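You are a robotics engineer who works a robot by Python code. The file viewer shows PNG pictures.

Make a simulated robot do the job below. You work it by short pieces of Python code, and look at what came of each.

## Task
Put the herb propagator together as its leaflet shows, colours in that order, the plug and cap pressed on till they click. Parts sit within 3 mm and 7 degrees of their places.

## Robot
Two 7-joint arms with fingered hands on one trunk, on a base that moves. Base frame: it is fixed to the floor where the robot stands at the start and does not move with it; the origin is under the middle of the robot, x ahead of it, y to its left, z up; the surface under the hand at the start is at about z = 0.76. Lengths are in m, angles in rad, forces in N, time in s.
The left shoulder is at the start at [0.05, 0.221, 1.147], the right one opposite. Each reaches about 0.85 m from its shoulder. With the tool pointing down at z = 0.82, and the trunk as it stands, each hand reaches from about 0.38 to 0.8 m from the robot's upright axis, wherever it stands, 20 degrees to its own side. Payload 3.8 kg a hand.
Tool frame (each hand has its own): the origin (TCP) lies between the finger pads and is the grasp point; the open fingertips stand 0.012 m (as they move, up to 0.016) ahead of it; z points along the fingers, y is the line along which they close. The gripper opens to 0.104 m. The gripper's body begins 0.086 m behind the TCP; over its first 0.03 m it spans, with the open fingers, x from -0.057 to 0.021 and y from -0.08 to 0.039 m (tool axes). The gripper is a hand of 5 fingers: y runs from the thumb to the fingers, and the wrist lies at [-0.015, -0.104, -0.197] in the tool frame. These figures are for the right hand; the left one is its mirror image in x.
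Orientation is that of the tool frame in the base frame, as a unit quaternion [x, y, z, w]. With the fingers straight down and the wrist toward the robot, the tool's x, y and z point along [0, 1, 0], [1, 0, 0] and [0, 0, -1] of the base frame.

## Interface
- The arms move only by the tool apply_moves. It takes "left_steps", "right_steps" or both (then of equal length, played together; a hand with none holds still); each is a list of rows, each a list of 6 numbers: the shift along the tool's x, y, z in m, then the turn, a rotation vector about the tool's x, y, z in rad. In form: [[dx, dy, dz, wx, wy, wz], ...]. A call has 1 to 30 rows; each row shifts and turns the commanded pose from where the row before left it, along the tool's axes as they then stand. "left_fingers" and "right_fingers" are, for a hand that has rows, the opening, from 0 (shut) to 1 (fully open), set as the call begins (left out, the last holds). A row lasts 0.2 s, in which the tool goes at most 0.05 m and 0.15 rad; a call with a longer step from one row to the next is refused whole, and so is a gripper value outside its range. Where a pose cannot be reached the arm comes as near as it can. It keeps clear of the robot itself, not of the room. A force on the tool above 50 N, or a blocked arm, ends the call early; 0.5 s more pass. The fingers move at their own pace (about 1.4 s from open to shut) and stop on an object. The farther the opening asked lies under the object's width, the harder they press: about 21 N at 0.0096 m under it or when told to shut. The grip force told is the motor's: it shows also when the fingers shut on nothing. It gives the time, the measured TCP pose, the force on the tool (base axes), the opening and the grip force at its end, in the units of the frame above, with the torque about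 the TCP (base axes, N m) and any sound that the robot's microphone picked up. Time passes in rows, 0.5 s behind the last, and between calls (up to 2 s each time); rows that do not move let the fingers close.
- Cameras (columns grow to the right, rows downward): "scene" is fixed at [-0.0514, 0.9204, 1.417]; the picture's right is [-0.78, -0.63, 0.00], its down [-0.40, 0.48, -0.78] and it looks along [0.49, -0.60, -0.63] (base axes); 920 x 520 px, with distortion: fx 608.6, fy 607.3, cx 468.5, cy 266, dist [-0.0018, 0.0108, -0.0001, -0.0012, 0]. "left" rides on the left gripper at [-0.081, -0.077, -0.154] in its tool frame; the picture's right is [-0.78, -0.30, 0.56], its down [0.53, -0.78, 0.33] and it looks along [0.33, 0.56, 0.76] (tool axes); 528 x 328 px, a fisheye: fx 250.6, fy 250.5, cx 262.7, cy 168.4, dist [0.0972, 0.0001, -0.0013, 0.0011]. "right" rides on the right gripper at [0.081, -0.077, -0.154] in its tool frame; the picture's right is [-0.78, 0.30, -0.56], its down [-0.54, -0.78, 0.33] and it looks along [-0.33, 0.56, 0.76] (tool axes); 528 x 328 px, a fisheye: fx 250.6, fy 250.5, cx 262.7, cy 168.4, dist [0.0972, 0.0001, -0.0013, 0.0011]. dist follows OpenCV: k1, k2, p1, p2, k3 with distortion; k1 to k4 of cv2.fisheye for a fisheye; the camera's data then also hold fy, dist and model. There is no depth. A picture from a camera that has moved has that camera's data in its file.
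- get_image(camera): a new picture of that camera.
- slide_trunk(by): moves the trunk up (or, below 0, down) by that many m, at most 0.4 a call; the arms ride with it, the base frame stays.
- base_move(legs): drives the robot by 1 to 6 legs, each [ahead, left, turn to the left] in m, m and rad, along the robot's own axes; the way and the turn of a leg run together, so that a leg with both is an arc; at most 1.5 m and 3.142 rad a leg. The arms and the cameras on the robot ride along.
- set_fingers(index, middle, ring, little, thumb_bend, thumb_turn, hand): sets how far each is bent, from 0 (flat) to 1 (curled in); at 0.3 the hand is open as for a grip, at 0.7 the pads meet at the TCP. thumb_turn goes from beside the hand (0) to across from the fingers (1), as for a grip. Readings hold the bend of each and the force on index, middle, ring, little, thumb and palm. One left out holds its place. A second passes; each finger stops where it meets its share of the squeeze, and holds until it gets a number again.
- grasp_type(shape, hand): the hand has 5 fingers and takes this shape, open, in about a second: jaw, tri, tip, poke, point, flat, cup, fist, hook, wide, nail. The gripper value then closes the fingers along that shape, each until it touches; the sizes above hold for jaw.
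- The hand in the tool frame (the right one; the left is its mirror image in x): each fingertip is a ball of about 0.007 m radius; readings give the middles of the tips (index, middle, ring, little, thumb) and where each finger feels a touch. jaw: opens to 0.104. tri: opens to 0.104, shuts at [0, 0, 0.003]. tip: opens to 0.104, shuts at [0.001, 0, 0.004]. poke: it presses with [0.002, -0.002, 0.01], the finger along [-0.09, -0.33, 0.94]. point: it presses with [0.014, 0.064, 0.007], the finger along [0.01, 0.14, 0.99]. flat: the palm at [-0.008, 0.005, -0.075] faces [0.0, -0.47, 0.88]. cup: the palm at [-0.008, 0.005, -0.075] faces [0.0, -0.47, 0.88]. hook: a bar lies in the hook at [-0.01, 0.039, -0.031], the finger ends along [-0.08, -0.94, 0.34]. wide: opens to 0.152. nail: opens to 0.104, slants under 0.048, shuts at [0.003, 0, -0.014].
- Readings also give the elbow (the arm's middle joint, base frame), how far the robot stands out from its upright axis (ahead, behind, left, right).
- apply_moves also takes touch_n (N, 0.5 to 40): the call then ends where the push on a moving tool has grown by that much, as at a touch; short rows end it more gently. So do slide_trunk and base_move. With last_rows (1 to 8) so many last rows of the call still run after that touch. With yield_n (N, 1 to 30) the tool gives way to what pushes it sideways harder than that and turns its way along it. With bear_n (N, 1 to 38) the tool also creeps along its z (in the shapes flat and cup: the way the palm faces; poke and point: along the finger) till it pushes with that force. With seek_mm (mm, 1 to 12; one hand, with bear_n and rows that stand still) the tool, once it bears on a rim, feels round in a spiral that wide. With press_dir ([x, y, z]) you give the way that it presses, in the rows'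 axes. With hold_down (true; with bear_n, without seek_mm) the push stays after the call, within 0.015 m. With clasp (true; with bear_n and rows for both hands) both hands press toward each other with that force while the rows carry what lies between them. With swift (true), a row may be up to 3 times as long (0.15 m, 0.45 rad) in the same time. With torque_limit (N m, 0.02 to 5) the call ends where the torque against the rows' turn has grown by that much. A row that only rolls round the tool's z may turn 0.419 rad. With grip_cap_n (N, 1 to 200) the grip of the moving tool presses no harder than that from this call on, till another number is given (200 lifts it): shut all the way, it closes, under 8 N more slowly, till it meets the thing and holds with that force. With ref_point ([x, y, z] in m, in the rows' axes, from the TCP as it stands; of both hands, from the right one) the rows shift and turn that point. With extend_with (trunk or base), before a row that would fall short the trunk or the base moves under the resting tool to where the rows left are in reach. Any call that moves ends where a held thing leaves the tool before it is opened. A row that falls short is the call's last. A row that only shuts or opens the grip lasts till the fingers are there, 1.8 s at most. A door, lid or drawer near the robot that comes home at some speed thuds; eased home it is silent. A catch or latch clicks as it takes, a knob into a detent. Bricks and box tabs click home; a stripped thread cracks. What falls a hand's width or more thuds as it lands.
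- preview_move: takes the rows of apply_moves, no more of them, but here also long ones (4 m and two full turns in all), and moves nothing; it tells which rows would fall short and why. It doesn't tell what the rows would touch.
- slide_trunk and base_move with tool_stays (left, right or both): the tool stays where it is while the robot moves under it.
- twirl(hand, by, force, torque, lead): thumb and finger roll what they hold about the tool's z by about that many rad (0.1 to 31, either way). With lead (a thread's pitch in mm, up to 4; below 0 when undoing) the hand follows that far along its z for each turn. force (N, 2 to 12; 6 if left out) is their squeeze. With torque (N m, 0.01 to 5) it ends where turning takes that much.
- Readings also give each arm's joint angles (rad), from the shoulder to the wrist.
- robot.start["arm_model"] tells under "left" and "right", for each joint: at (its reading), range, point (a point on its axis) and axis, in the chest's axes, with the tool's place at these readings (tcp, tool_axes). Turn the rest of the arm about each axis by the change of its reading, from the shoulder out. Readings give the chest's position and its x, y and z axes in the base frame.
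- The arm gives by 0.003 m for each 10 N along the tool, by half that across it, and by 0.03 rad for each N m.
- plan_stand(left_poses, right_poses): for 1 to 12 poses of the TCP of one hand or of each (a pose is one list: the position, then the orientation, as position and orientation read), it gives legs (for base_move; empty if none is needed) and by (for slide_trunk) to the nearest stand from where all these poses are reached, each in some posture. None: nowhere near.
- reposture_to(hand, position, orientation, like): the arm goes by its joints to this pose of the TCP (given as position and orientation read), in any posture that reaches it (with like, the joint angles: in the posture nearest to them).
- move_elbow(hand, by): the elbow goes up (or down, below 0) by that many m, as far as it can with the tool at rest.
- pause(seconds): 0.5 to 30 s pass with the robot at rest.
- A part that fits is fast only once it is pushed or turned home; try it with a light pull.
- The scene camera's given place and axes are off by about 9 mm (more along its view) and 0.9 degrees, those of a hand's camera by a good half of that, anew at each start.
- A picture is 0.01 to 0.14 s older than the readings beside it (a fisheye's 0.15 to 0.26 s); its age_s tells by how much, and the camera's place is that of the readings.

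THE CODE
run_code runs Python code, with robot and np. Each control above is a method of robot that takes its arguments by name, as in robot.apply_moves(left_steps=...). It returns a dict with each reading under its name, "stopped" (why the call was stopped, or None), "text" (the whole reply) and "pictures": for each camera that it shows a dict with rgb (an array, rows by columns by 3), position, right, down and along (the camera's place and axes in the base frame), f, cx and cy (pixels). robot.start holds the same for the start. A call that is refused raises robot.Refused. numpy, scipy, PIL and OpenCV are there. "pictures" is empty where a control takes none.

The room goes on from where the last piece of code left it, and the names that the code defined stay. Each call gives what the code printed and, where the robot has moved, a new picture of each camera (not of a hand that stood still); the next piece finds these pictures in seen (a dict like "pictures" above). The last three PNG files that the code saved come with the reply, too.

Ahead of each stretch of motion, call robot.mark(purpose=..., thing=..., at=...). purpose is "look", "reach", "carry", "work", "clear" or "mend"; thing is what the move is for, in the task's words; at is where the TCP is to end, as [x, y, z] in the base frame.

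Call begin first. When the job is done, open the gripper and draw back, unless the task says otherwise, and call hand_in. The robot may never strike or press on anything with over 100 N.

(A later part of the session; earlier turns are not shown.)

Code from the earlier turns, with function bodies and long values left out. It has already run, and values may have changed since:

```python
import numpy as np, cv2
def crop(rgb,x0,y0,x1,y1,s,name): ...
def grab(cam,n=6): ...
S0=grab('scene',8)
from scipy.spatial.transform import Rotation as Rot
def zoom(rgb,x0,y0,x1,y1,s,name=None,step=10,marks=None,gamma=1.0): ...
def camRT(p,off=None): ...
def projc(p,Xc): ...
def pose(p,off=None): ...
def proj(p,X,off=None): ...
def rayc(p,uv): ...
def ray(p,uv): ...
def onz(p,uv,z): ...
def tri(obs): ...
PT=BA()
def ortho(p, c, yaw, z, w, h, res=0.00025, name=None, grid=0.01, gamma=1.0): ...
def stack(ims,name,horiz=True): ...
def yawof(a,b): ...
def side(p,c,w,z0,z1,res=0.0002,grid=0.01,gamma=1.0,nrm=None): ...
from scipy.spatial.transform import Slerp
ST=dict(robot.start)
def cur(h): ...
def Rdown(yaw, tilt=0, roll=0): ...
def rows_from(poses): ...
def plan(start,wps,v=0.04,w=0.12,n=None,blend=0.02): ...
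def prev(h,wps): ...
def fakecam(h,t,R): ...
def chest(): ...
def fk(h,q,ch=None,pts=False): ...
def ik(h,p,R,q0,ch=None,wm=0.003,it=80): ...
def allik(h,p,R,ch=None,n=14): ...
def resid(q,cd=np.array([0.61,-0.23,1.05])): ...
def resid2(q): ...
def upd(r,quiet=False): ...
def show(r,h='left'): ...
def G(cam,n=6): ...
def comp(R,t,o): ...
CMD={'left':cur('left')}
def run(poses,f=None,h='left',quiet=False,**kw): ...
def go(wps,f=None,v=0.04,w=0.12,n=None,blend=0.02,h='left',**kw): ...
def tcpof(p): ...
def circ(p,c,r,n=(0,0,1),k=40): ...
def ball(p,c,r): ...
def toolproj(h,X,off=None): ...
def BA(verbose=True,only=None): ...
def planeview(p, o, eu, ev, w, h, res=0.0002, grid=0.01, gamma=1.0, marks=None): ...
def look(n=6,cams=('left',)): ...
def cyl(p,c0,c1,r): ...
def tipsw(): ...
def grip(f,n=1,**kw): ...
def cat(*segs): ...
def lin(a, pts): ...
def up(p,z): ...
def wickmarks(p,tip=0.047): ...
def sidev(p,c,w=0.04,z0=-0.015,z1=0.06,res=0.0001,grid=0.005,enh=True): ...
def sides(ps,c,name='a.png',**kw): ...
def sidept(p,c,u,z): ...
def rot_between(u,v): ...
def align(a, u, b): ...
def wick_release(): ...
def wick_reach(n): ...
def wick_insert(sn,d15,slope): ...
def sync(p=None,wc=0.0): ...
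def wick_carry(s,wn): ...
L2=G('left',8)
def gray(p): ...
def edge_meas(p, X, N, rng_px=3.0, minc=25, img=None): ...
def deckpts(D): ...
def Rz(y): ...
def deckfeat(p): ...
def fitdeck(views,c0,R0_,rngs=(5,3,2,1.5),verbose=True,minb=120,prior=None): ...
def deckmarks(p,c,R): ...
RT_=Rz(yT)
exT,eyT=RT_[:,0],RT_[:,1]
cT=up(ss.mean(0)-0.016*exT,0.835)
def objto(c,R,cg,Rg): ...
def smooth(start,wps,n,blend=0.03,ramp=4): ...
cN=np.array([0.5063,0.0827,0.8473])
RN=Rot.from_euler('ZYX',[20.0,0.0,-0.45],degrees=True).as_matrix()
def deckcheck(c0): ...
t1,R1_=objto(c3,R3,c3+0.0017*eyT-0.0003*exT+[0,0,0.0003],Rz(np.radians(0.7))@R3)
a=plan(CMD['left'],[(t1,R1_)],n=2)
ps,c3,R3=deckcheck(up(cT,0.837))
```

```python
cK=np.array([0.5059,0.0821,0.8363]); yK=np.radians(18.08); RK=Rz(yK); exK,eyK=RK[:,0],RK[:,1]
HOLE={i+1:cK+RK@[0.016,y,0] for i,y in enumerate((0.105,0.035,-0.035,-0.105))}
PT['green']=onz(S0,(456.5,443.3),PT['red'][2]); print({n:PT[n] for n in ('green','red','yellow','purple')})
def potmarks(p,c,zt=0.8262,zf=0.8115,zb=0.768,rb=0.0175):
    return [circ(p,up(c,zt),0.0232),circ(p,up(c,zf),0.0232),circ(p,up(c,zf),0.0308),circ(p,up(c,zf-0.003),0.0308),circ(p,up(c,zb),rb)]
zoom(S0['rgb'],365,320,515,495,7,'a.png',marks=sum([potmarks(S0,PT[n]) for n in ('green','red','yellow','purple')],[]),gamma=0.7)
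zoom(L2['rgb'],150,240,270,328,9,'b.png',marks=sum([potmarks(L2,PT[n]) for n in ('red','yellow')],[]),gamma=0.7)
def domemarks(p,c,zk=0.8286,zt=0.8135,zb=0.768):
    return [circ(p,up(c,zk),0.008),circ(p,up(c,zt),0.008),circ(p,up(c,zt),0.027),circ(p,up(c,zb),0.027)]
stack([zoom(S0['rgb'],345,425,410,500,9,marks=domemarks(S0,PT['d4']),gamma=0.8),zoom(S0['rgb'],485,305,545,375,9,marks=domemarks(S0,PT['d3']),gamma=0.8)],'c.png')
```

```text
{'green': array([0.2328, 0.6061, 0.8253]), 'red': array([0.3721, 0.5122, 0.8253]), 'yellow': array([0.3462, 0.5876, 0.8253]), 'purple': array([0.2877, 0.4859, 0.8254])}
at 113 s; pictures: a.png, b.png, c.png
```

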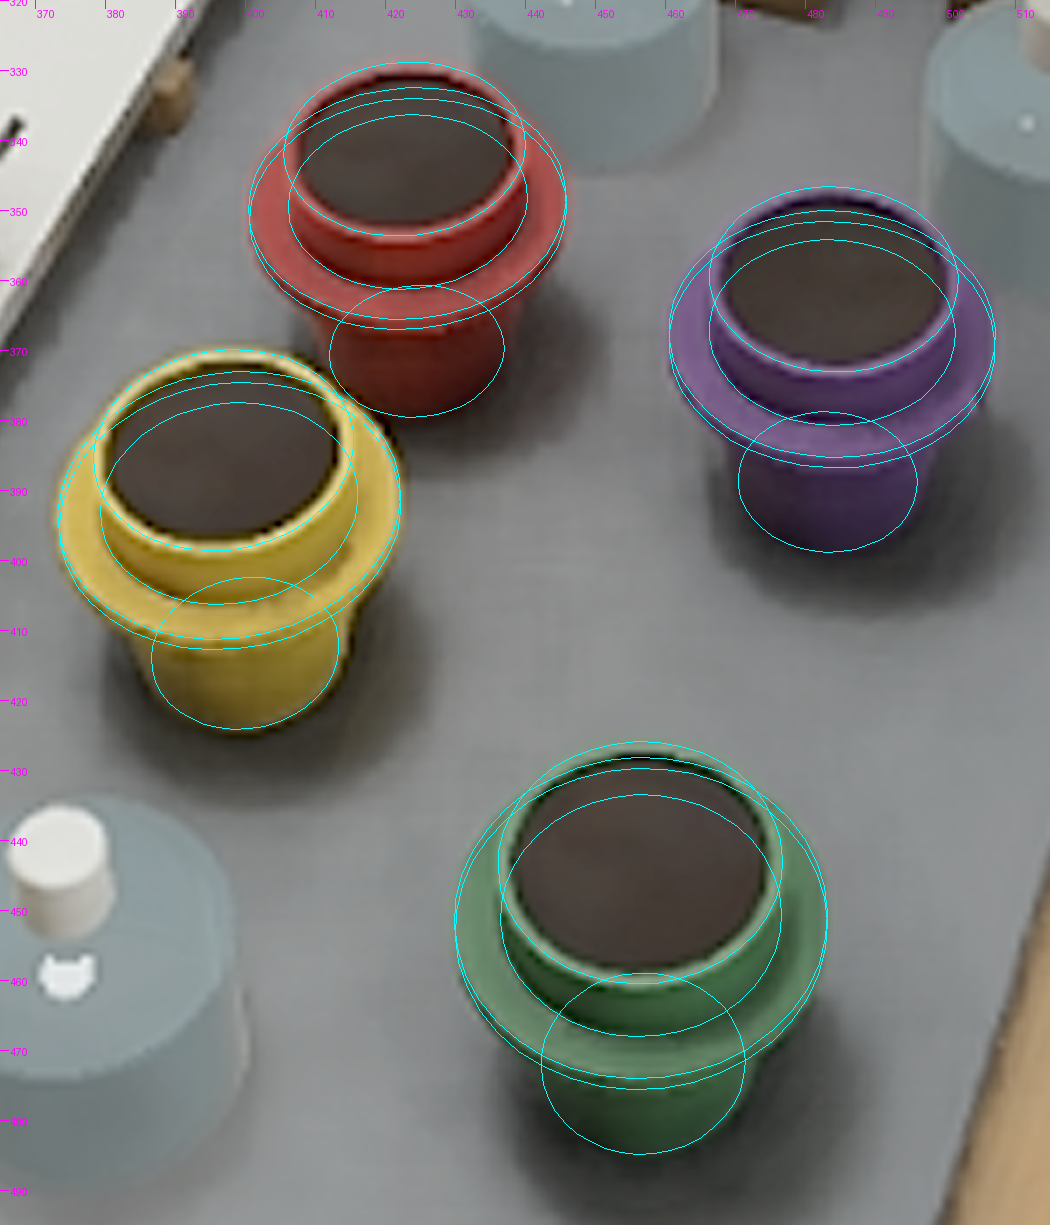

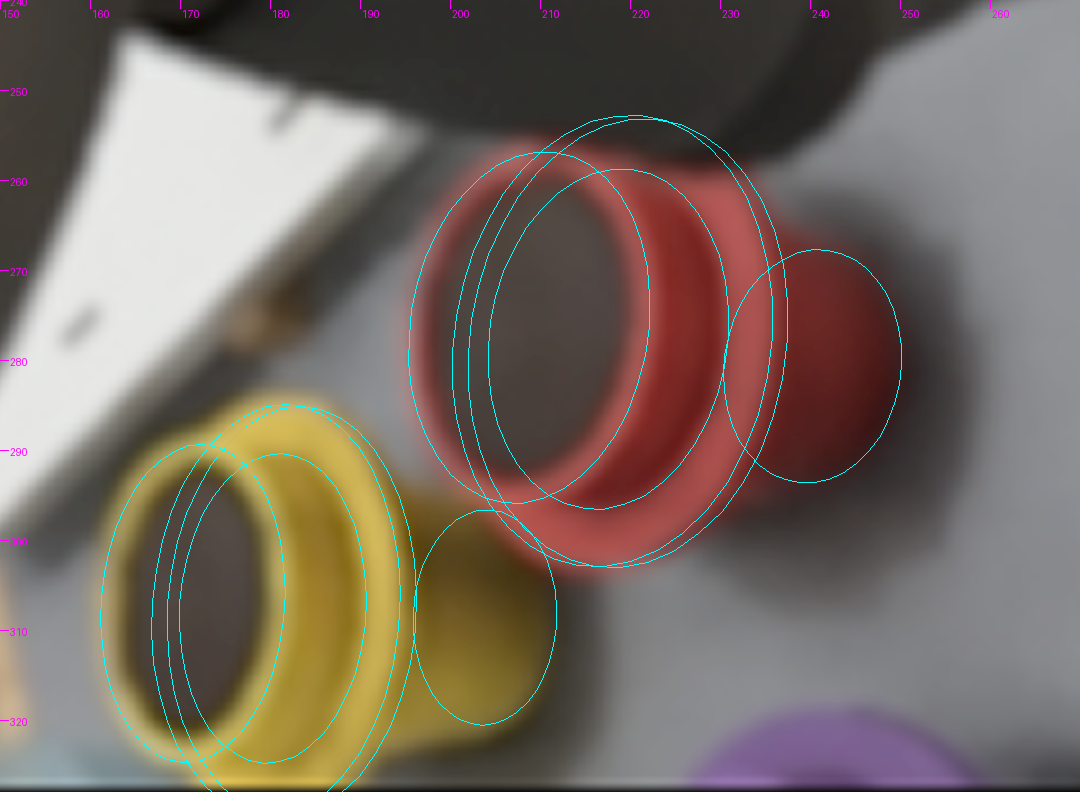

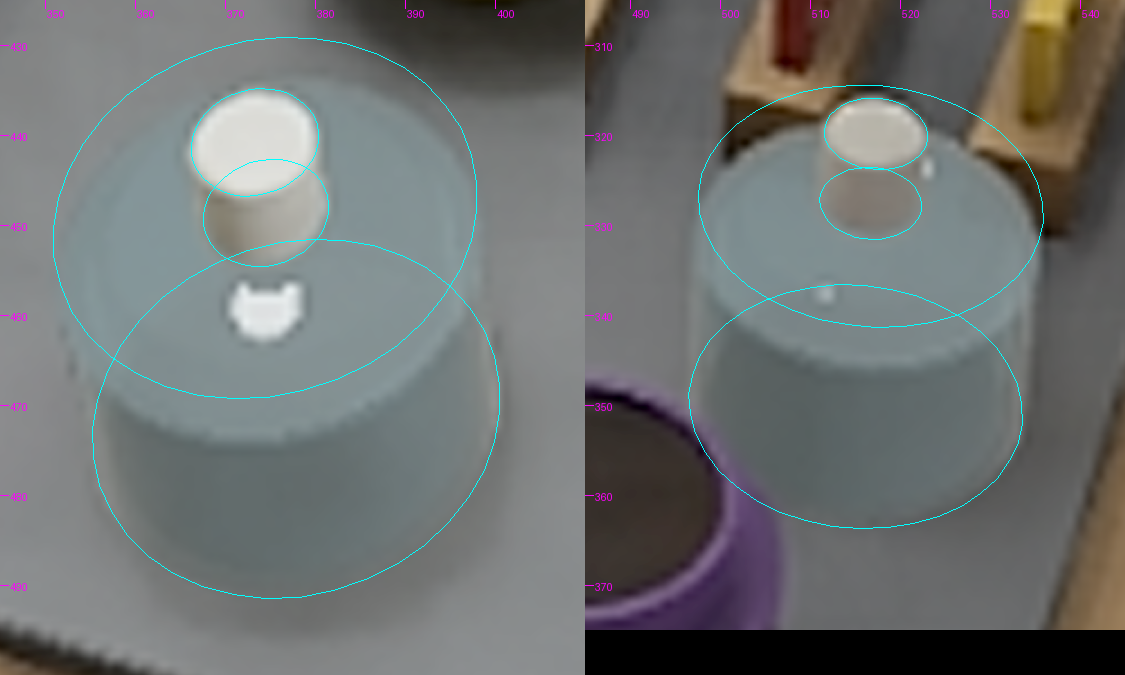

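```python
def nrows(start,wps,v,ramp=3):
    ps=[start]+list(wps); L=sum(max(np.linalg.norm(np.array(b[0])-np.array(a[0])),Rot.from_matrix(a[1].T@b[1]).magnitude()*0.3) for a,b in zip(ps[:-1],ps[1:]))
    return int(np.ceil(L/v+0.9*ramp))
def reach_path(start,tg,R,zt,v=0.034,zs=0.03):
    p0,R0_=start
    wps=[(up(p0,max(zt-0.015,p0[2])),R0_),(up(p0+(tg-p0)*0.15,zt),R0_),(up(p0+(tg-p0)*0.92,zt),R),(up(tg,zt-0.02),R),(tg+[0,0,zs],R)]
    a=smooth(start,wps,nrows(start,wps,v,2),0.02,ramp=2)
    return cat(a,lin(a[-1],[tg+[0,0,zs*k] for k in (0.62,0.27,0.07,0)]))
def chk(path):
    rows=rows_from(path); t=robot.preview_move(left_steps=rows)['text'].split('\n')[0]; print(len(rows),'rows, max',np.linalg.norm(np.array(rows)[:,:3],axis=1).max().round(3),t); return t.startswith('every')
sync(ps[0])
Rp=Rdown(0,1)
path=reach_path(CMD['left'],up(PT['purple'],0.824),Rp,0.91); chk(path)
def simpath(path,q=None):
    q=np.array(ST['left_joint angles']) if q is None else q; Q=[q]
    for p,R in path[1:]:
        q,e,m,el=ik('left',p,R,q,it=8); Q.append(q)
    Q=np.array(Q); print('max joint step',np.abs(np.diff(Q,axis=0)).max(0).round(2),'j4 max',Q[:,3].max().round(2),'end',Q[-1].round(2)); return Q
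Q=simpath(path)
```

```text
22 rows, max 0.034 every row is in reach
max joint step [0.09 0.2  0.11 0.1  0.07 0.2  0.03] j4 max 2.5 end [ 0.8   1.99 -1.61  2.07  0.21 -0.09  1.35]
at 113 s; pictures: scene
```

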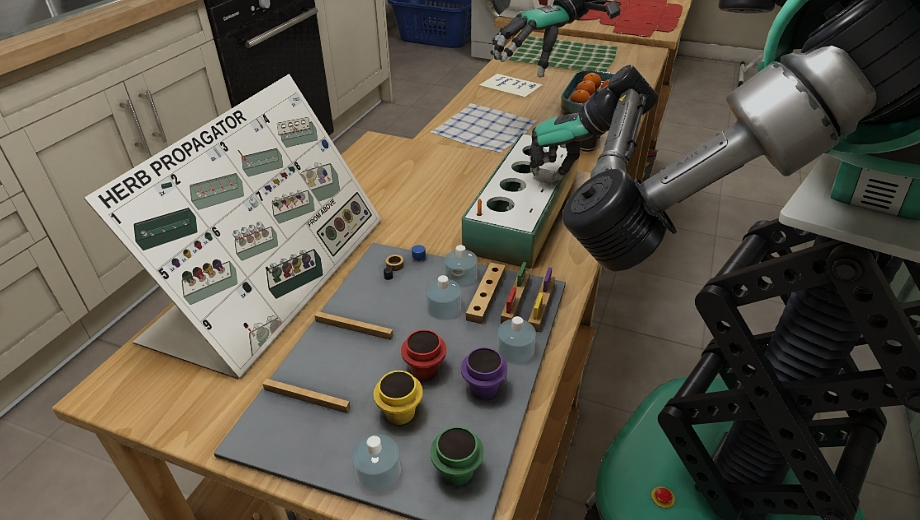

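```python
def bez(a,c,b,n=8):
    s=np.linspace(0,1,n+1)[:,None]; return (1-s)**2*a+2*s*(1-s)*c+s**2*b
def transit(start,end,zt,v=0.034,ctrl=None,blend=0.025,ramp=2.5):
    (p0,R0_),(p1,R1_)=start,end; a,b=up(p0,zt),up(p1,zt)
    if ctrl is None:
        ctrl=(a+b)/2
        if min(a[0],b[0])<0.41 and max(a[1],b[1])>0.36 and min(a[1],b[1])<0.3: ctrl=np.array([0.5,0.38,zt])
    pts=bez(a,up(np.array(ctrl,float),zt),b); sl=Slerp([0,1],Rot.from_matrix([R0_,R1_]))
    d=np.r_[0,np.cumsum(np.linalg.norm(np.diff(pts,axis=0),axis=1))]
    wps=[(p,sl(x/d[-1]).as_matrix()) for p,x in zip(pts,d)]+[(np.array(p1,float),R1_)]
    return smooth(start,wps,min(30,nrows(start,wps,v,ramp)),blend,ramp=ramp)
def release(f,thing,dz=(0.005,0.016)):
    p0=CMD['left'][0].copy(); robot.mark(purpose='clear',thing=thing,at=(p0+[0,0,dz[-1]]).tolist())
    return run(lin(CMD['left'],[p0]+[p0+[0,0,d] for d in dz]),f=f)
release(0.44,'deck',(0.006,0.02))
tg=up(PT['purple'],0.824)
path=transit(CMD['left'],(up(tg,0.868),Rp),0.915); assert chk(path); Q=simpath(path)
robot.mark(purpose='reach',thing='purple pot',at=tg.tolist())
run(path,f=0.62); print(ST['left_joint angles'],ST['left_elbow'])
La,Sa,Ra=look(3,('left','scene','right'))
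zoom(La['rgb'],190,150,380,328,5,'a.png',marks=potmarks(La,PT['purple']),gamma=0.7)
c3,R3=fitdeck([Sa,Ra],cK,RK,rngs=(2,1.5))
```

```text
t 115.2 stop: None | pos [0.4698 0.0719 0.8716] zax [ 0.119  0.041 -0.992] yaw 17.5 F [0.9, -0.7, 0.2] M [-0.02, -0.02, 0.01] open 0.0461 grip 0.0 ff [0.0, 0.0, 0.0, 0.0, 0.1, 0.0]
    {"left joints allow a turn about the tool's z of": [4.363, -0.524]}
    cmd [0.4708 0.0716 0.8728] meas-cmd [-0.001   0.0003 -0.0012] [ 0.001  -0.0017 -0.0002]
20 rows, max 0.033 every row is in reach
max joint step [0.1  0.15 0.1  0.05 0.07 0.16 0.04] j4 max 2.25 end [ 0.65  2.12 -1.43  2.16  0.66 -0.05  0.98]
t 119.6 stop: None | pos [0.2859 0.4857 0.8678] zax [ 0.018  0.007 -1.   ] yaw 0.2 F [-0.8, 0.9, -0.3] M [-0.01, 0.01, 0.0] open 0.0638 grip 0.0 ff [0.0, 0.1, 0.0, 0.0, 0.1, 0.0]
    {"left joints allow a turn about the tool's z of": [5.411, -2.443]}
    cmd [0.2877 0.4859 0.868 ] meas-cmd [-0.0018 -0.0002 -0.0002] [ 0.007  -0.0009  0.0029]
[0.688, 2.119, -1.456, 2.162, 0.667, -0.066, 0.965] [-0.0365, 0.4854, 1.3152]
cam-implied tcp [0.2873 0.486  0.8686] minus cmd [-0.0003  0.0001  0.0006] [ 0.0049 -0.0016  0.0059]
deck ['scene232', 'right232'] medres 0.11 c [0.5062 0.0816 0.8362] ypr [18.03  0.05 -0.08]
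at 120 s; pictures: scene, left, a.png
```

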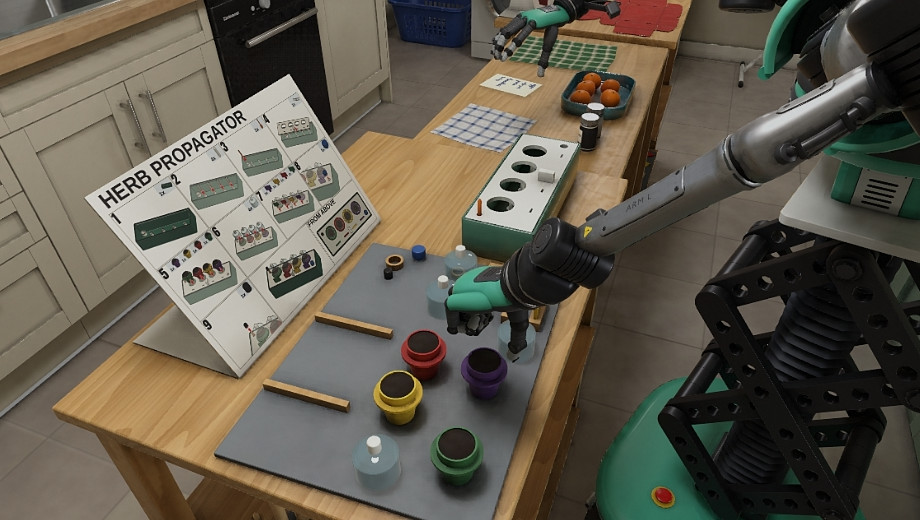

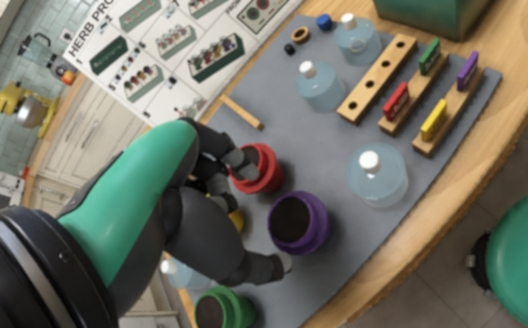

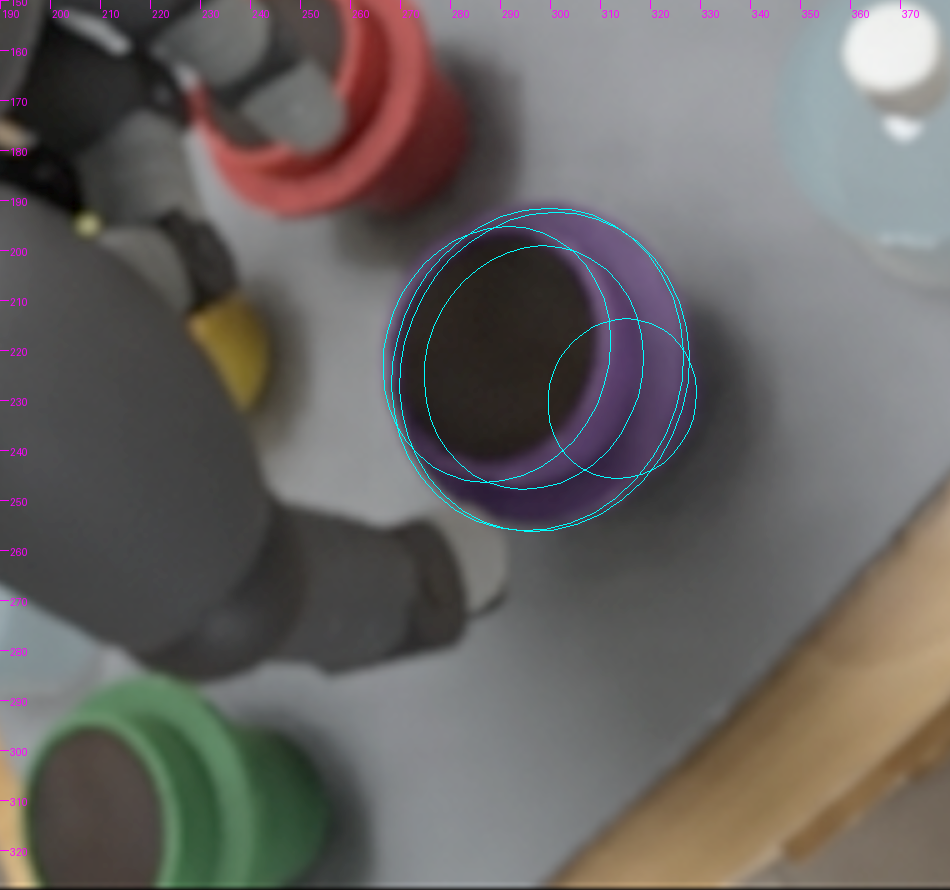

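```python
def descend(tg,R=None,f=None,steps=(0.8,0.52,0.26,0.08,0),**kw):
    p0,R0_=CMD['left']; R=R0_ if R is None else R; h=p0[2]-tg[2]
    pts=[(up(tg+(p0-tg)*max(0,(k-0.5)*2),tg[2]+h*k),R) for k in steps]
    return run([CMD['left']]+pts,f,**kw)
tg=up(PT['purple']+[0.0008,0,0],0.824)
Q=simpath([CMD['left']]+[(up(tg,z),Rp) for z in (0.86,0.85,0.84,0.83,0.824)])
descend(tg)
r=grip(0.0,grip_cap_n=10); print(ST['left_fingertips'])
La,Sa=look(2,('left','scene'))
zoom(La['rgb'],190,130,360,300,5,'a.png',marks=potmarks(La,PT['purple']),gamma=0.7)
zoom(Sa['rgb'],430,310,540,410,8,'b.png',marks=potmarks(Sa,PT['purple']),gamma=0.7)
```

```text
max joint step [0.06 0.03 0.06 0.02 0.03 0.01 0.  ] j4 max 2.16 end [ 0.9   1.99 -1.68  2.07  0.57 -0.1   0.96]
t 121.0 stop: None | pos [0.2874 0.4863 0.8234] zax [ 0.02   0.006 -1.   ] yaw 0.3 F [0.1, 0.3, 0.2] M [-0.04, -0.01, -0.02] open 0.0638 grip 0.0 ff [0.0, 0.0, 0.0, 0.1, 0.1, 0.1]
    {"left joints allow a turn about the tool's z of": [5.236, -2.443]}
    cmd [0.2885 0.4859 0.824 ] meas-cmd [-0.0011  0.0004 -0.0006] [ 0.0056 -0.0023  0.0057]
t 122.7 stop: None | pos [0.2876 0.4863 0.8239] zax [ 0.02   0.009 -1.   ] yaw 0.3 F [-0.3, -0.4, -0.9] M [-0.02, 0.03, 0.0] open 0.0409 grip 10.5 ff [8.8, 0.0, 0.0, 0.0, 8.6, 0.0]
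    {'left_mean force': [0.07, 0.11, -0.1], 'left_touch': [[-0.0005, 0.0221, 0.0036], None, None, None, [0.0009, -0.0239, 0.0033]], "left joints allow a turn about the tool's z of": [5.236, -2.443]}
    cmd [0.2885 0.4859 0.824 ] meas-cmd [-0.0009  0.0004 -0.0001] [ 0.0084 -0.0023  0.0057]
[[0.0005, 0.0271, 0.0036], [0.0095, -0.0038, -0.051], [0.0247, -0.0077, -0.0596], [0.0356, -0.0068, -0.0669], [0.0003, -0.03, 0.0031]]
cam-implied tcp [0.2875 0.4864 0.8251] minus cmd [-0.001   0.0005  0.0011] [ 0.0076 -0.0008  0.0064]
at 123 s; pictures: scene, left, a.png, b.png
```

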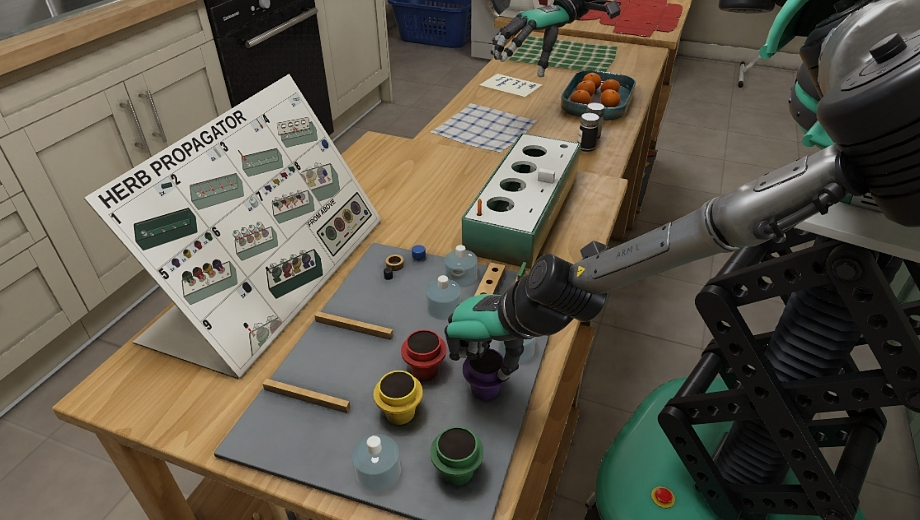

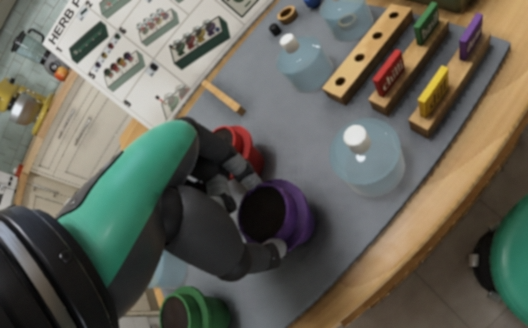

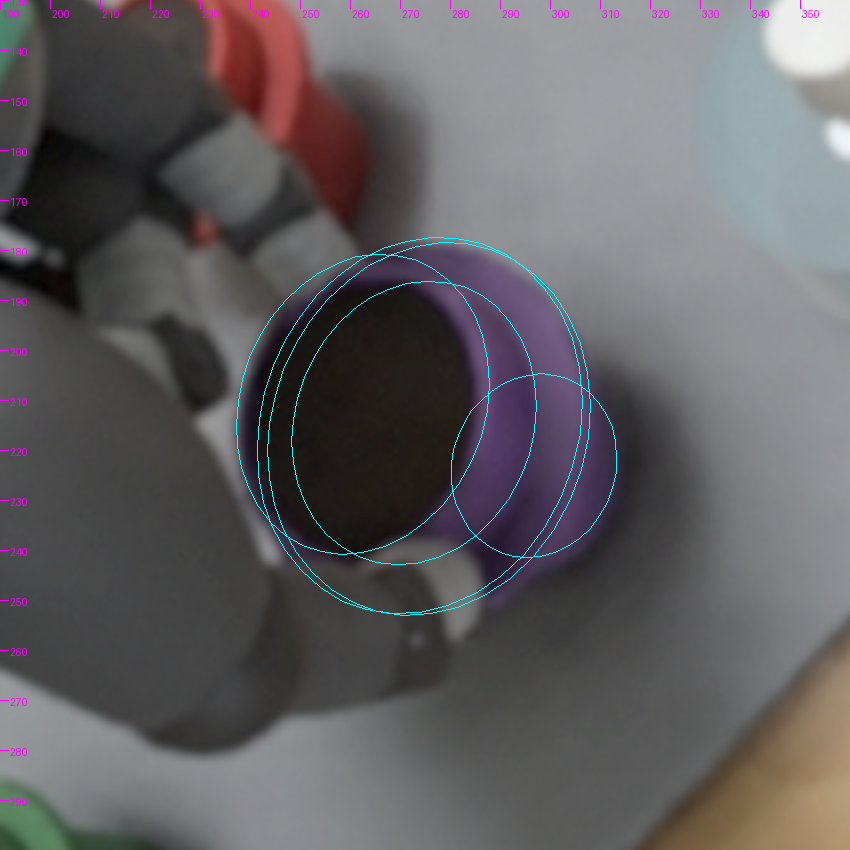

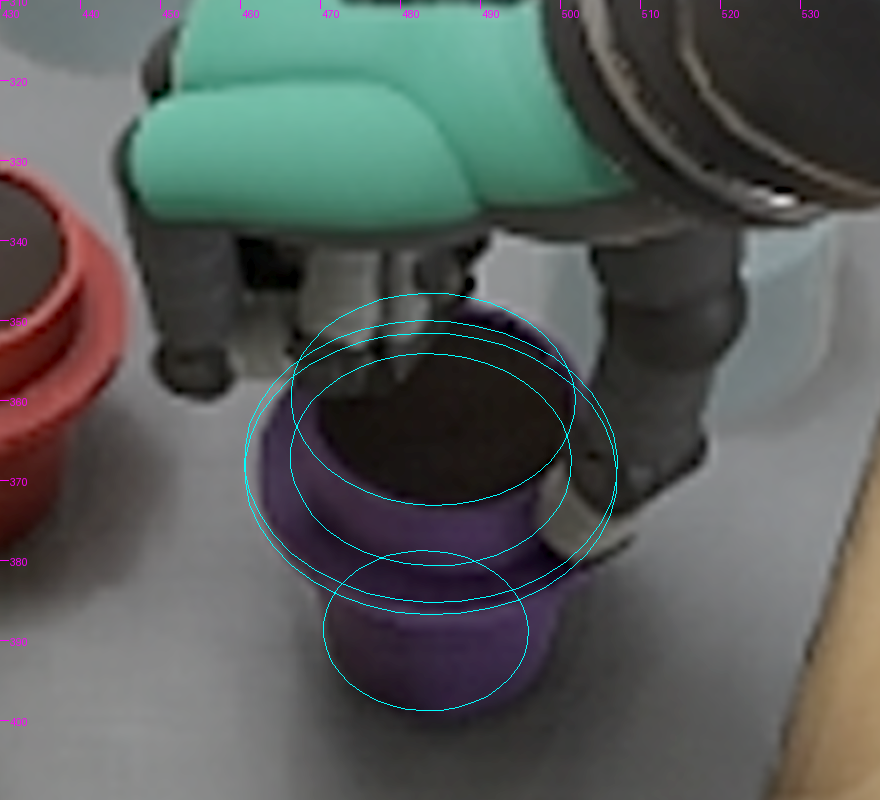

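```python
def potmodel(p,c,R=np.eye(3)):
    # c = centre of the flange's underside
    n=R[:,2]; return [circ(p,c+n*0.0177,0.0232,n),circ(p,c+n*0.003,0.0308,n),circ(p,c,0.0308,n),circ(p,c-n*0.0405,0.0175,n)]
def pot_carry(name,i,R):
    sync(wc=0.3); p0,R0_=CMD['left']; zp=p0[2]
    tc=np.array([x for x in ST['left_touch'] if x is not None]).mean(0); off=(R@tc)*[1,1,0]
    h=up(HOLE[i],0.8363+(zp-0.8085)+0.026)-off
    path=transit(CMD['left'],(h,R),0.947,v=0.034,ramp=3); assert chk(path); simpath(path)
    robot.mark(purpose='carry',thing=name+' pot',at=(h-[0,0,0.026]).tolist())
    run(path); print(ST['left_fingertips'])
    ps=look(3,('left','right','scene')); c=HOLE[i]+[0,0,0.026]
    ims=[]
    for p in ps:
        u=proj(p,c); s={'left':5.5,'right':5.5,'scene':10}[p['cam']]; hw=250/s
        ims.append(zoom(p['rgb'],u[0]-hw,u[1]-hw*1.2,u[0]+hw,u[1]+hw*1.2,s,marks=potmodel(p,c)[:3]+[circ(p,HOLE[i],0.0245)],gamma=0.7))
    stack(ims,'b.png'); sides(ps,HOLE[i],'a.png',w=0.08,z0=-0.035,z1=0.075,res=0.00016)
    return ps
cK=np.array([0.5061,0.0818,0.8363]); yK=np.radians(18.05); RK=Rz(yK); exK,eyK=RK[:,0],RK[:,1]
HOLE={i+1:cK+RK@[0.016,y,0] for i,y in enumerate((0.105,0.035,-0.035,-0.105))}
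ps=pot_carry('purple',4,Rp)
```

```text
26 rows, max 0.035 every row is in reach
max joint step [0.22 0.12 0.26 0.07 0.09 0.12 0.11] j4 max 2.25 end [-1.15  2.57  0.99  1.69  0.92 -0.98  1.75]
t 128.7 stop: None | pos [ 0.5534 -0.0143  0.879 ] zax [ 0.02  -0.006 -1.   ] yaw -0.3 F [0.0, 0.4, -0.7] M [0.02, 0.0, -0.03] open 0.0405 grip 9.5 ff [9.3, 0.0, 0.1, 0.0, 9.3, 0.1]
    {'left_touch': [[-0.001, 0.0232, 0.0043], None, None, None, [0.0001, -0.024, 0.0027]], "left joints allow a turn about the tool's z of": [2.094, -1.571]}
    cmd [ 0.5547 -0.0133  0.8781] meas-cmd [-0.0013 -0.001   0.0009] [-0.0056 -0.0023 -0.0057]
[[0.0005, 0.0271, 0.0036], [0.0088, -0.0031, -0.0593], [0.0246, -0.0035, -0.0657], [0.0367, -0.0054, -0.0712], [-0.0005, -0.0295, 0.0026]]
cam-implied tcp [ 0.5535 -0.0142  0.879 ] minus cmd [-0.0012 -0.0009  0.0009] [-0.0054 -0.0021 -0.0067]
at 129 s; pictures: scene, left, b.png, a.png
```

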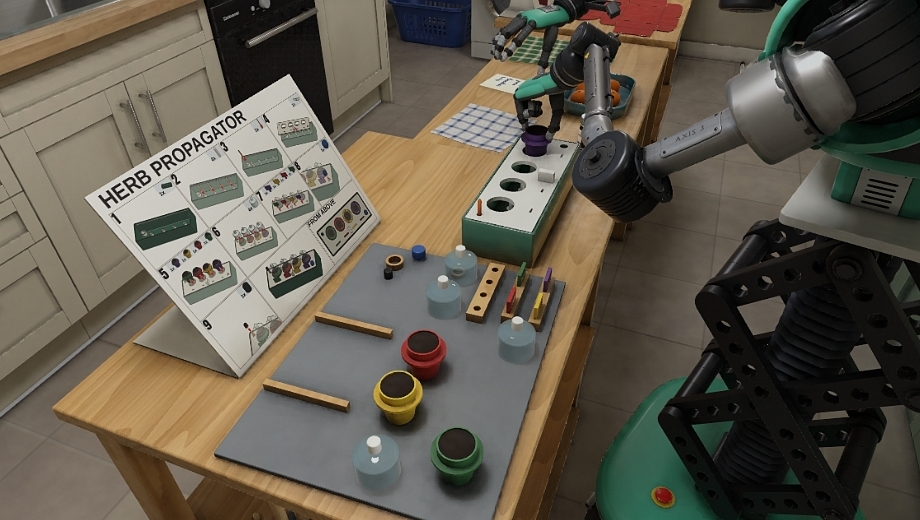

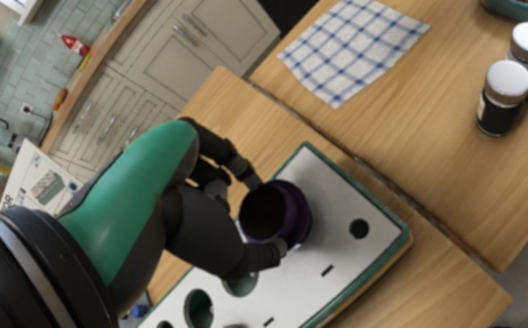

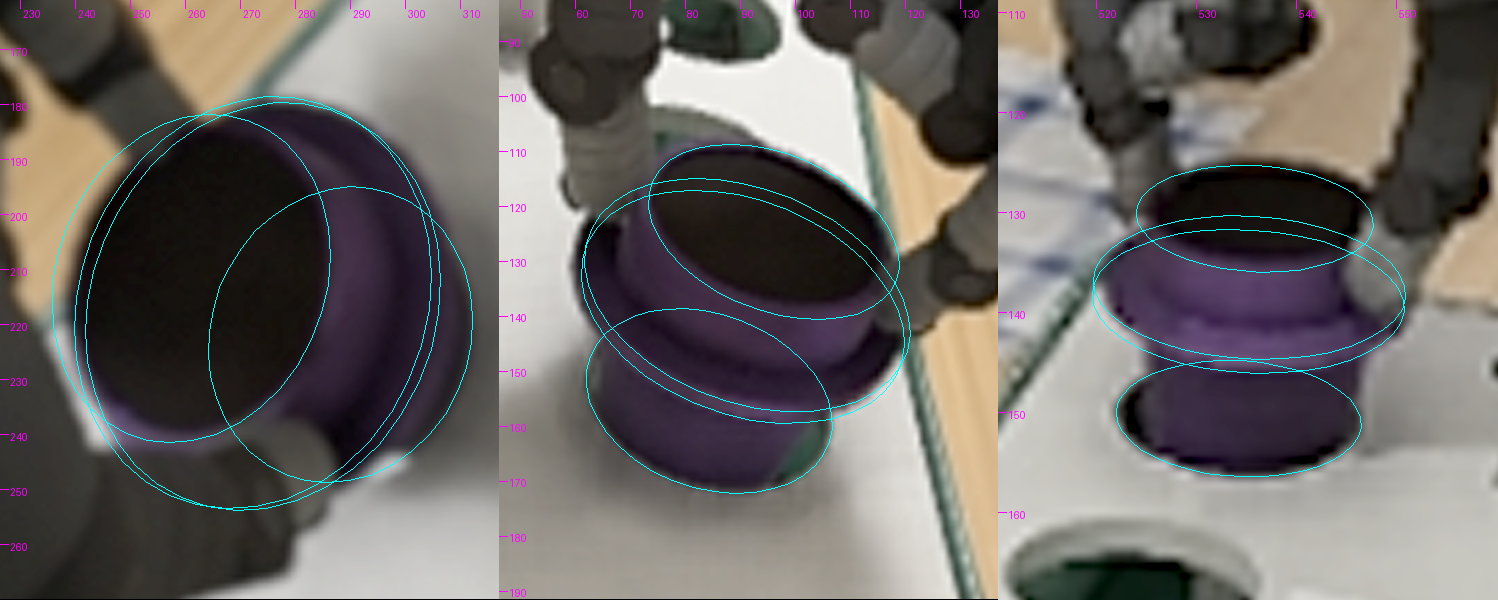

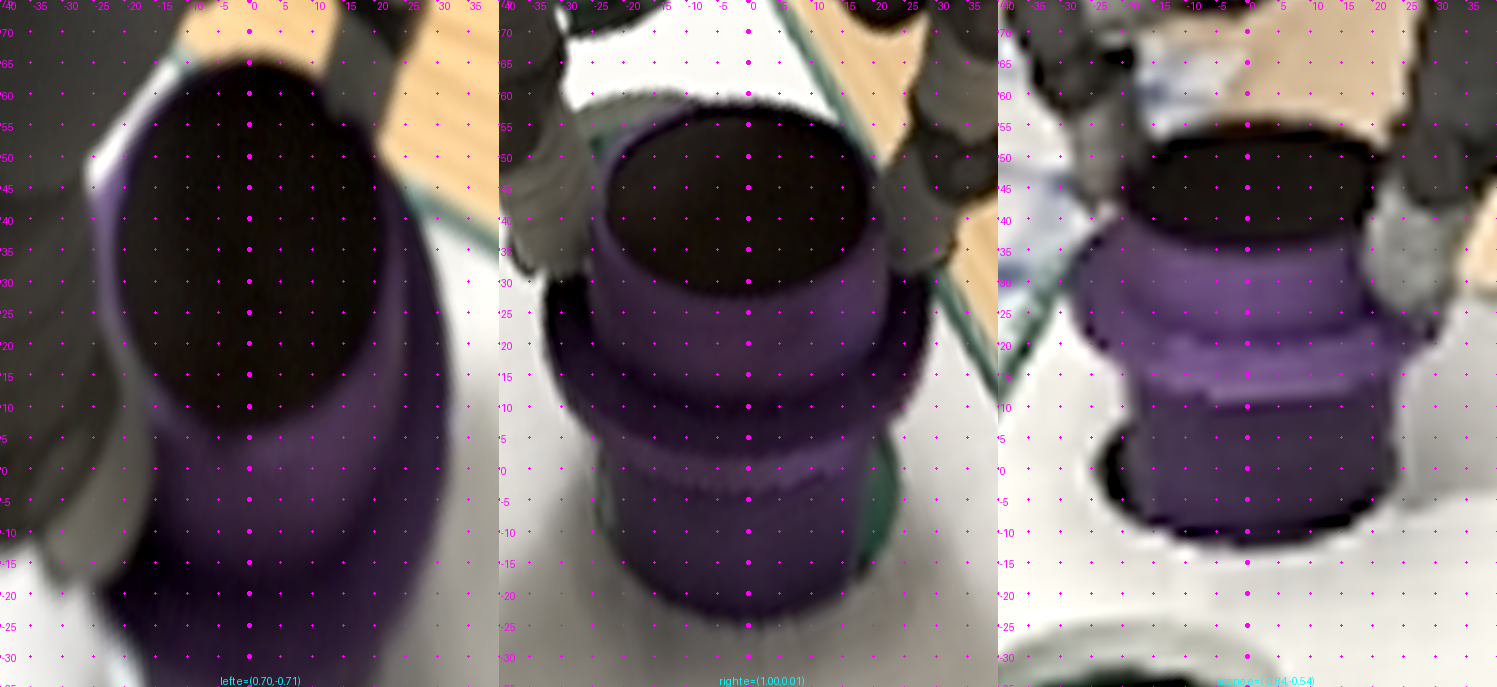

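```python
print(ST['left_joint angles'],ST['left_elbow'])
def pot_seat(i,d):
    t1=CMD['left'][0]+[d[0]*1e-3,d[1]*1e-3,-0.001]
    r=run(lin(CMD['left'],[t1]+[t1-[0,0,x] for x in (0.005,0.010,0.015,0.019,0.022,0.0245,0.027,0.029)]),touch_n=4)
    ps=look(3,('left','right','scene')); ims=[]; c=HOLE[i]
    for p in ps[1:]:
        u=proj(p,c+[0,0,0.008]); s={'left':5.5,'right':7,'scene':13}[p['cam']]; hw=300/s
        ims.append(zoom(p['rgb'],u[0]-hw,u[1]-hw*0.8,u[0]+hw,u[1]+hw*0.8,s,marks=potmodel(p,c)[:3],gamma=0.7))
    stack(ims,'b.png'); return ps
ps=pot_seat(4,(2.0,1.0))
zoom(ps[2]['rgb'],365,320,515,495,6,'a.png',marks=sum([potmarks(S0,PT[n]) for n in ('green','red','yellow')],[]),gamma=0.7)
```

```text
[0.857, 0.215, -0.974, 1.552, 0.218, -1.431, 0.944] [0.2488, 0.2594, 1.0108]
t 131.3 stop: stopped in row 9 (left hand): the force on the tool changed by as much as was asked; the commanded pose now lies on the row's line, as far along as the tool got | pos [ 0.5545 -0.0125  0.8527] zax [ 0.02  -0.006 -1.   ] yaw -0.3 F [0.9, 0.0, 1.1] M [0.02, 0.03, 0.02] open 0.0406 grip 9.8 ff [9.2, 0.0, 0.0, 0.0, 9.3, 0.0]
    {'left_touch': [[-0.0013, 0.0228, 0.0036], None, None, None, [-0.0009, -0.0244, 0.0026]], "left joints allow a turn about the tool's z of": [1.92, -1.396], 'stopped in row 9 (left hand)': "the force on the tool changed by as much as was asked; the commanded pose now lies on the row's line, as far along as the tool got"}
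    cmd [ 0.5545 -0.0125  0.8527] meas-cmd [0. 0. 0.] [0. 0. 0.]
cam-implied tcp [ 0.5551 -0.013   0.8533] minus cmd [ 0.0006 -0.0005  0.0006] [ 0.0015  0.0006 -0.0015]
at 131 s; pictures: scene, left, b.png, a.png
```

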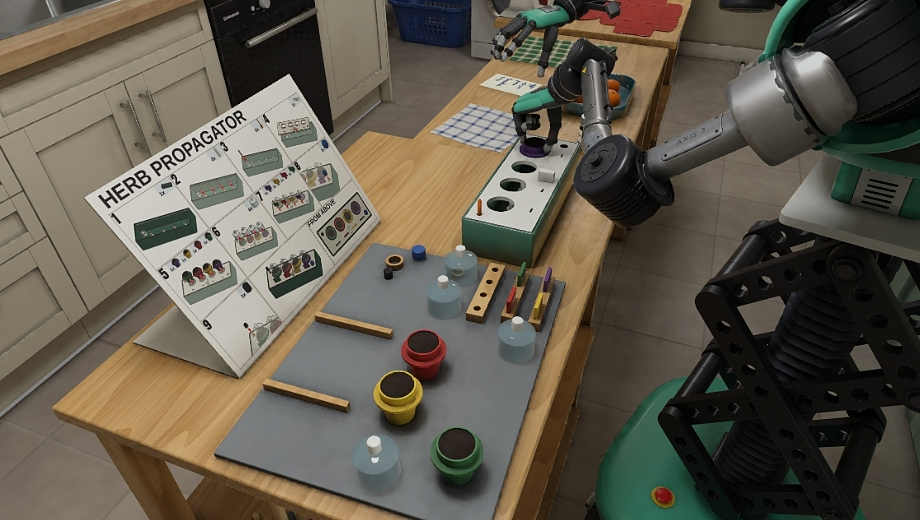

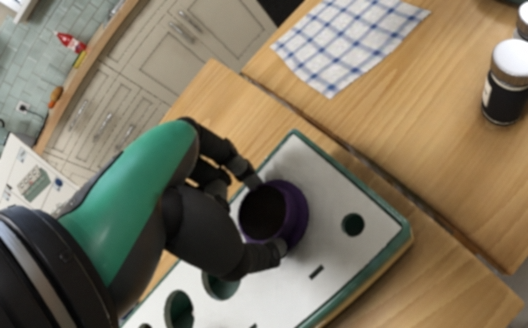

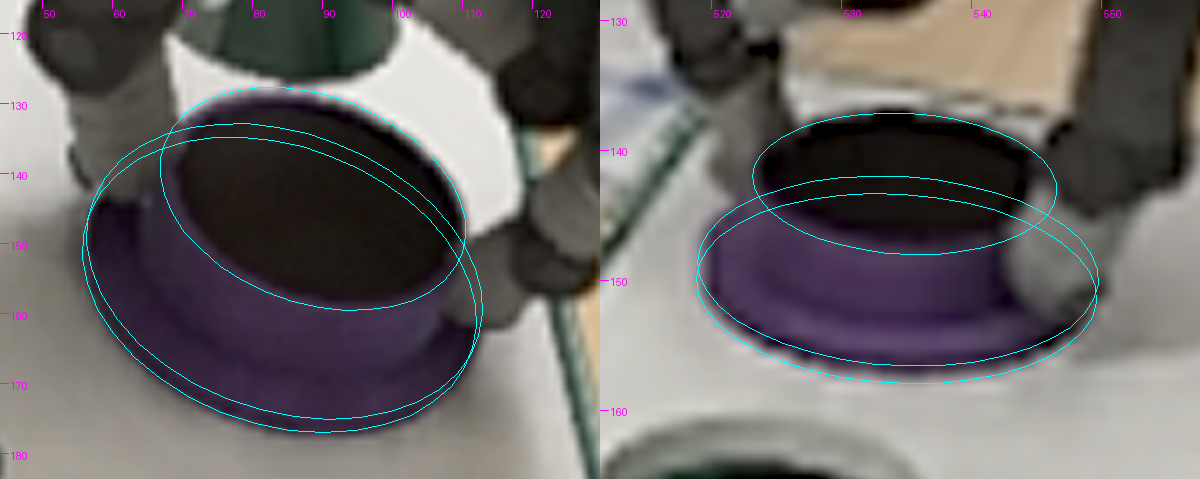

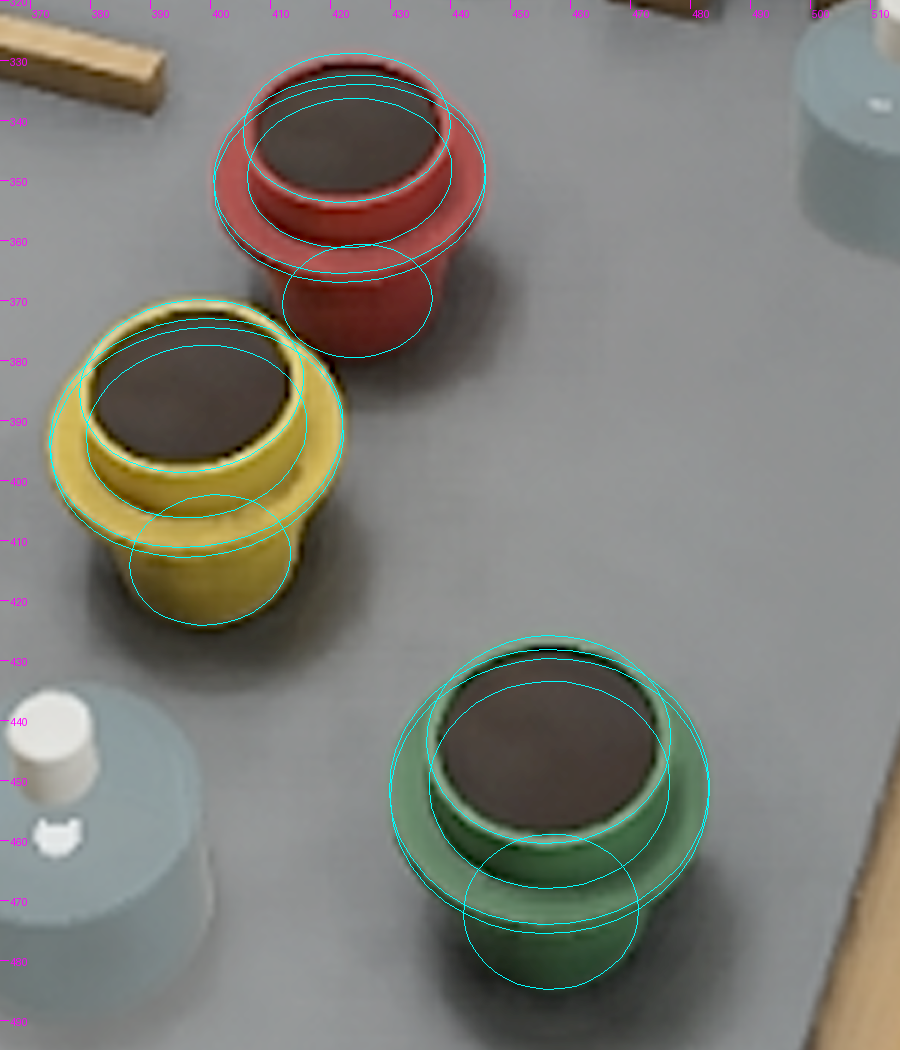

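```python
def pot_fetch(name,R,prev_thing,zt=0.915):
    release(0.58,prev_thing,(0.006,0.02)); sync(wc=0.2)
    tg=up(PT[name]+[0.0006,0,0],0.824)
    path=transit(CMD['left'],(up(tg,0.865),R),zt); assert chk(path)
    robot.mark(purpose='reach',thing=name+' pot',at=tg.tolist())
    r=run(path,f=0.62); assert r['stopped'] is None
    assert np.linalg.norm(cur('left')[0]-CMD['left'][0])<0.004
    sync(wc=0.4); r=descend(tg); assert r['stopped'] is None
    r=grip(0.0,grip_cap_n=10); print(ST['left_joint angles'])
    assert 0.037<ST['left_opening']<0.048
pot_fetch('yellow',Rp,'purple pot')
ps=pot_carry('yellow',3,Rp)
```

```text
t 133.1 stop: None | pos [ 0.555  -0.0136  0.8715] zax [ 0.021 -0.004 -1.   ] yaw -0.3 F [1.0, 0.2, 0.8] M [0.03, 0.02, 0.02] open 0.06 grip 0.0 ff [0.0, 0.0, 0.0, 0.0, 0.1, 0.0]
    {"left joints allow a turn about the tool's z of": [2.094, -1.396]}
    cmd [ 0.5545 -0.0125  0.8727] meas-cmd [ 0.0005 -0.0011 -0.0012] [ 0.0014 -0.0014  0.    ]
24 rows, max 0.035 every row is in reach
t 138.4 stop: None | pos [0.3443 0.5872 0.8672] zax [ 0.01   0.001 -1.   ] yaw 0.2 F [-0.1, 0.6, 0.1] M [0.01, 0.0, 0.01] open 0.0639 grip 0.1 ff [0.1, 0.0, 0.0, 0.1, 0.0, 0.1]
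    {"left joints allow a turn about the tool's z of": [2.618, 0.0]}
    cmd [0.3468 0.5876 0.865 ] meas-cmd [-0.0025 -0.0004  0.0022] [0.0014 0.0076 0.0028]
t 139.9 stop: None | pos [0.346  0.5883 0.8257] zax [ 0.011  0.003 -1.   ] yaw 0.2 F [0.3, 0.1, -0.4] M [0.02, 0.01, 0.02] open 0.0639 grip 0.1 ff [0.0, 0.0, 0.1, 0.0, 0.0, 0.0]
    {"left joints allow a turn about the tool's z of": [2.443, 0.0]}
    cmd [0.3468 0.5876 0.824 ] meas-cmd [-0.0008  0.0007  0.0017] [0.0022 0.0018 0.001 ]
t 141.6 stop: None | pos [0.3459 0.5884 0.8256] zax [ 0.011  0.003 -1.   ] yaw 0.2 F [0.3, 0.0, 0.2] M [0.0, 0.06, -0.01] open 0.0427 grip 9.7 ff [9.3, 0.1, 0.0, 0.0, 9.3, 0.0]
    {'left_mean force': [-0.13, -0.21, -0.01], 'left_touch': [[-0.0001, 0.0215, 0.0043], None, None, None, [-0.0008, -0.0235, 0.0033]], "left joints allow a turn about the tool's z of": [2.443, 0.0]}
    cmd [0.3468 0.5876 0.824 ] meas-cmd [-0.0009  0.0008  0.0016] [0.0022 0.0018 0.001 ]
[0.906, 1.806, -1.56, 1.62, 2.354, -0.255, -0.798]
26 rows, max 0.034 every row is in reach
max joint step [0.3  0.14 0.31 0.05 0.22 0.15 0.28] j4 max 2.09 end [-1.15  2.57  0.9   1.8   0.87 -0.92  1.74]
t 147.5 stop: None | pos [0.5341 0.054  0.8781] zax [ 0.02   0.006 -1.   ] yaw 0.2 F [0.1, -0.2, -0.5] M [0.01, 0.04, 0.0] open 0.0417 grip 9.8 ff [9.2, 0.1, 0.0, 0.0, 9.2, 0.1]
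    {'left_touch': [[0.0003, 0.0219, 0.0041], None, None, None, [-0.0007, -0.0236, 0.0032]], "left joints allow a turn about the tool's z of": [2.618, -1.047]}
    cmd [0.5331 0.0539 0.8789] meas-cmd [ 0.001   0.0001 -0.0008] [ 0.0056 -0.0023  0.0043]
[[-0.0006, 0.027, 0.0032], [0.0092, -0.0034, -0.0592], [0.0244, -0.0049, -0.0649], [0.0373, -0.0051, -0.0697], [-0.0004, -0.0298, 0.003]]
cam-implied tcp [0.5338 0.0535 0.8793] minus cmd [ 0.0007 -0.0004  0.0004] [ 0.0025 -0.0026  0.0039]
at 148 s; pictures: scene, left, b.png, a.png
```

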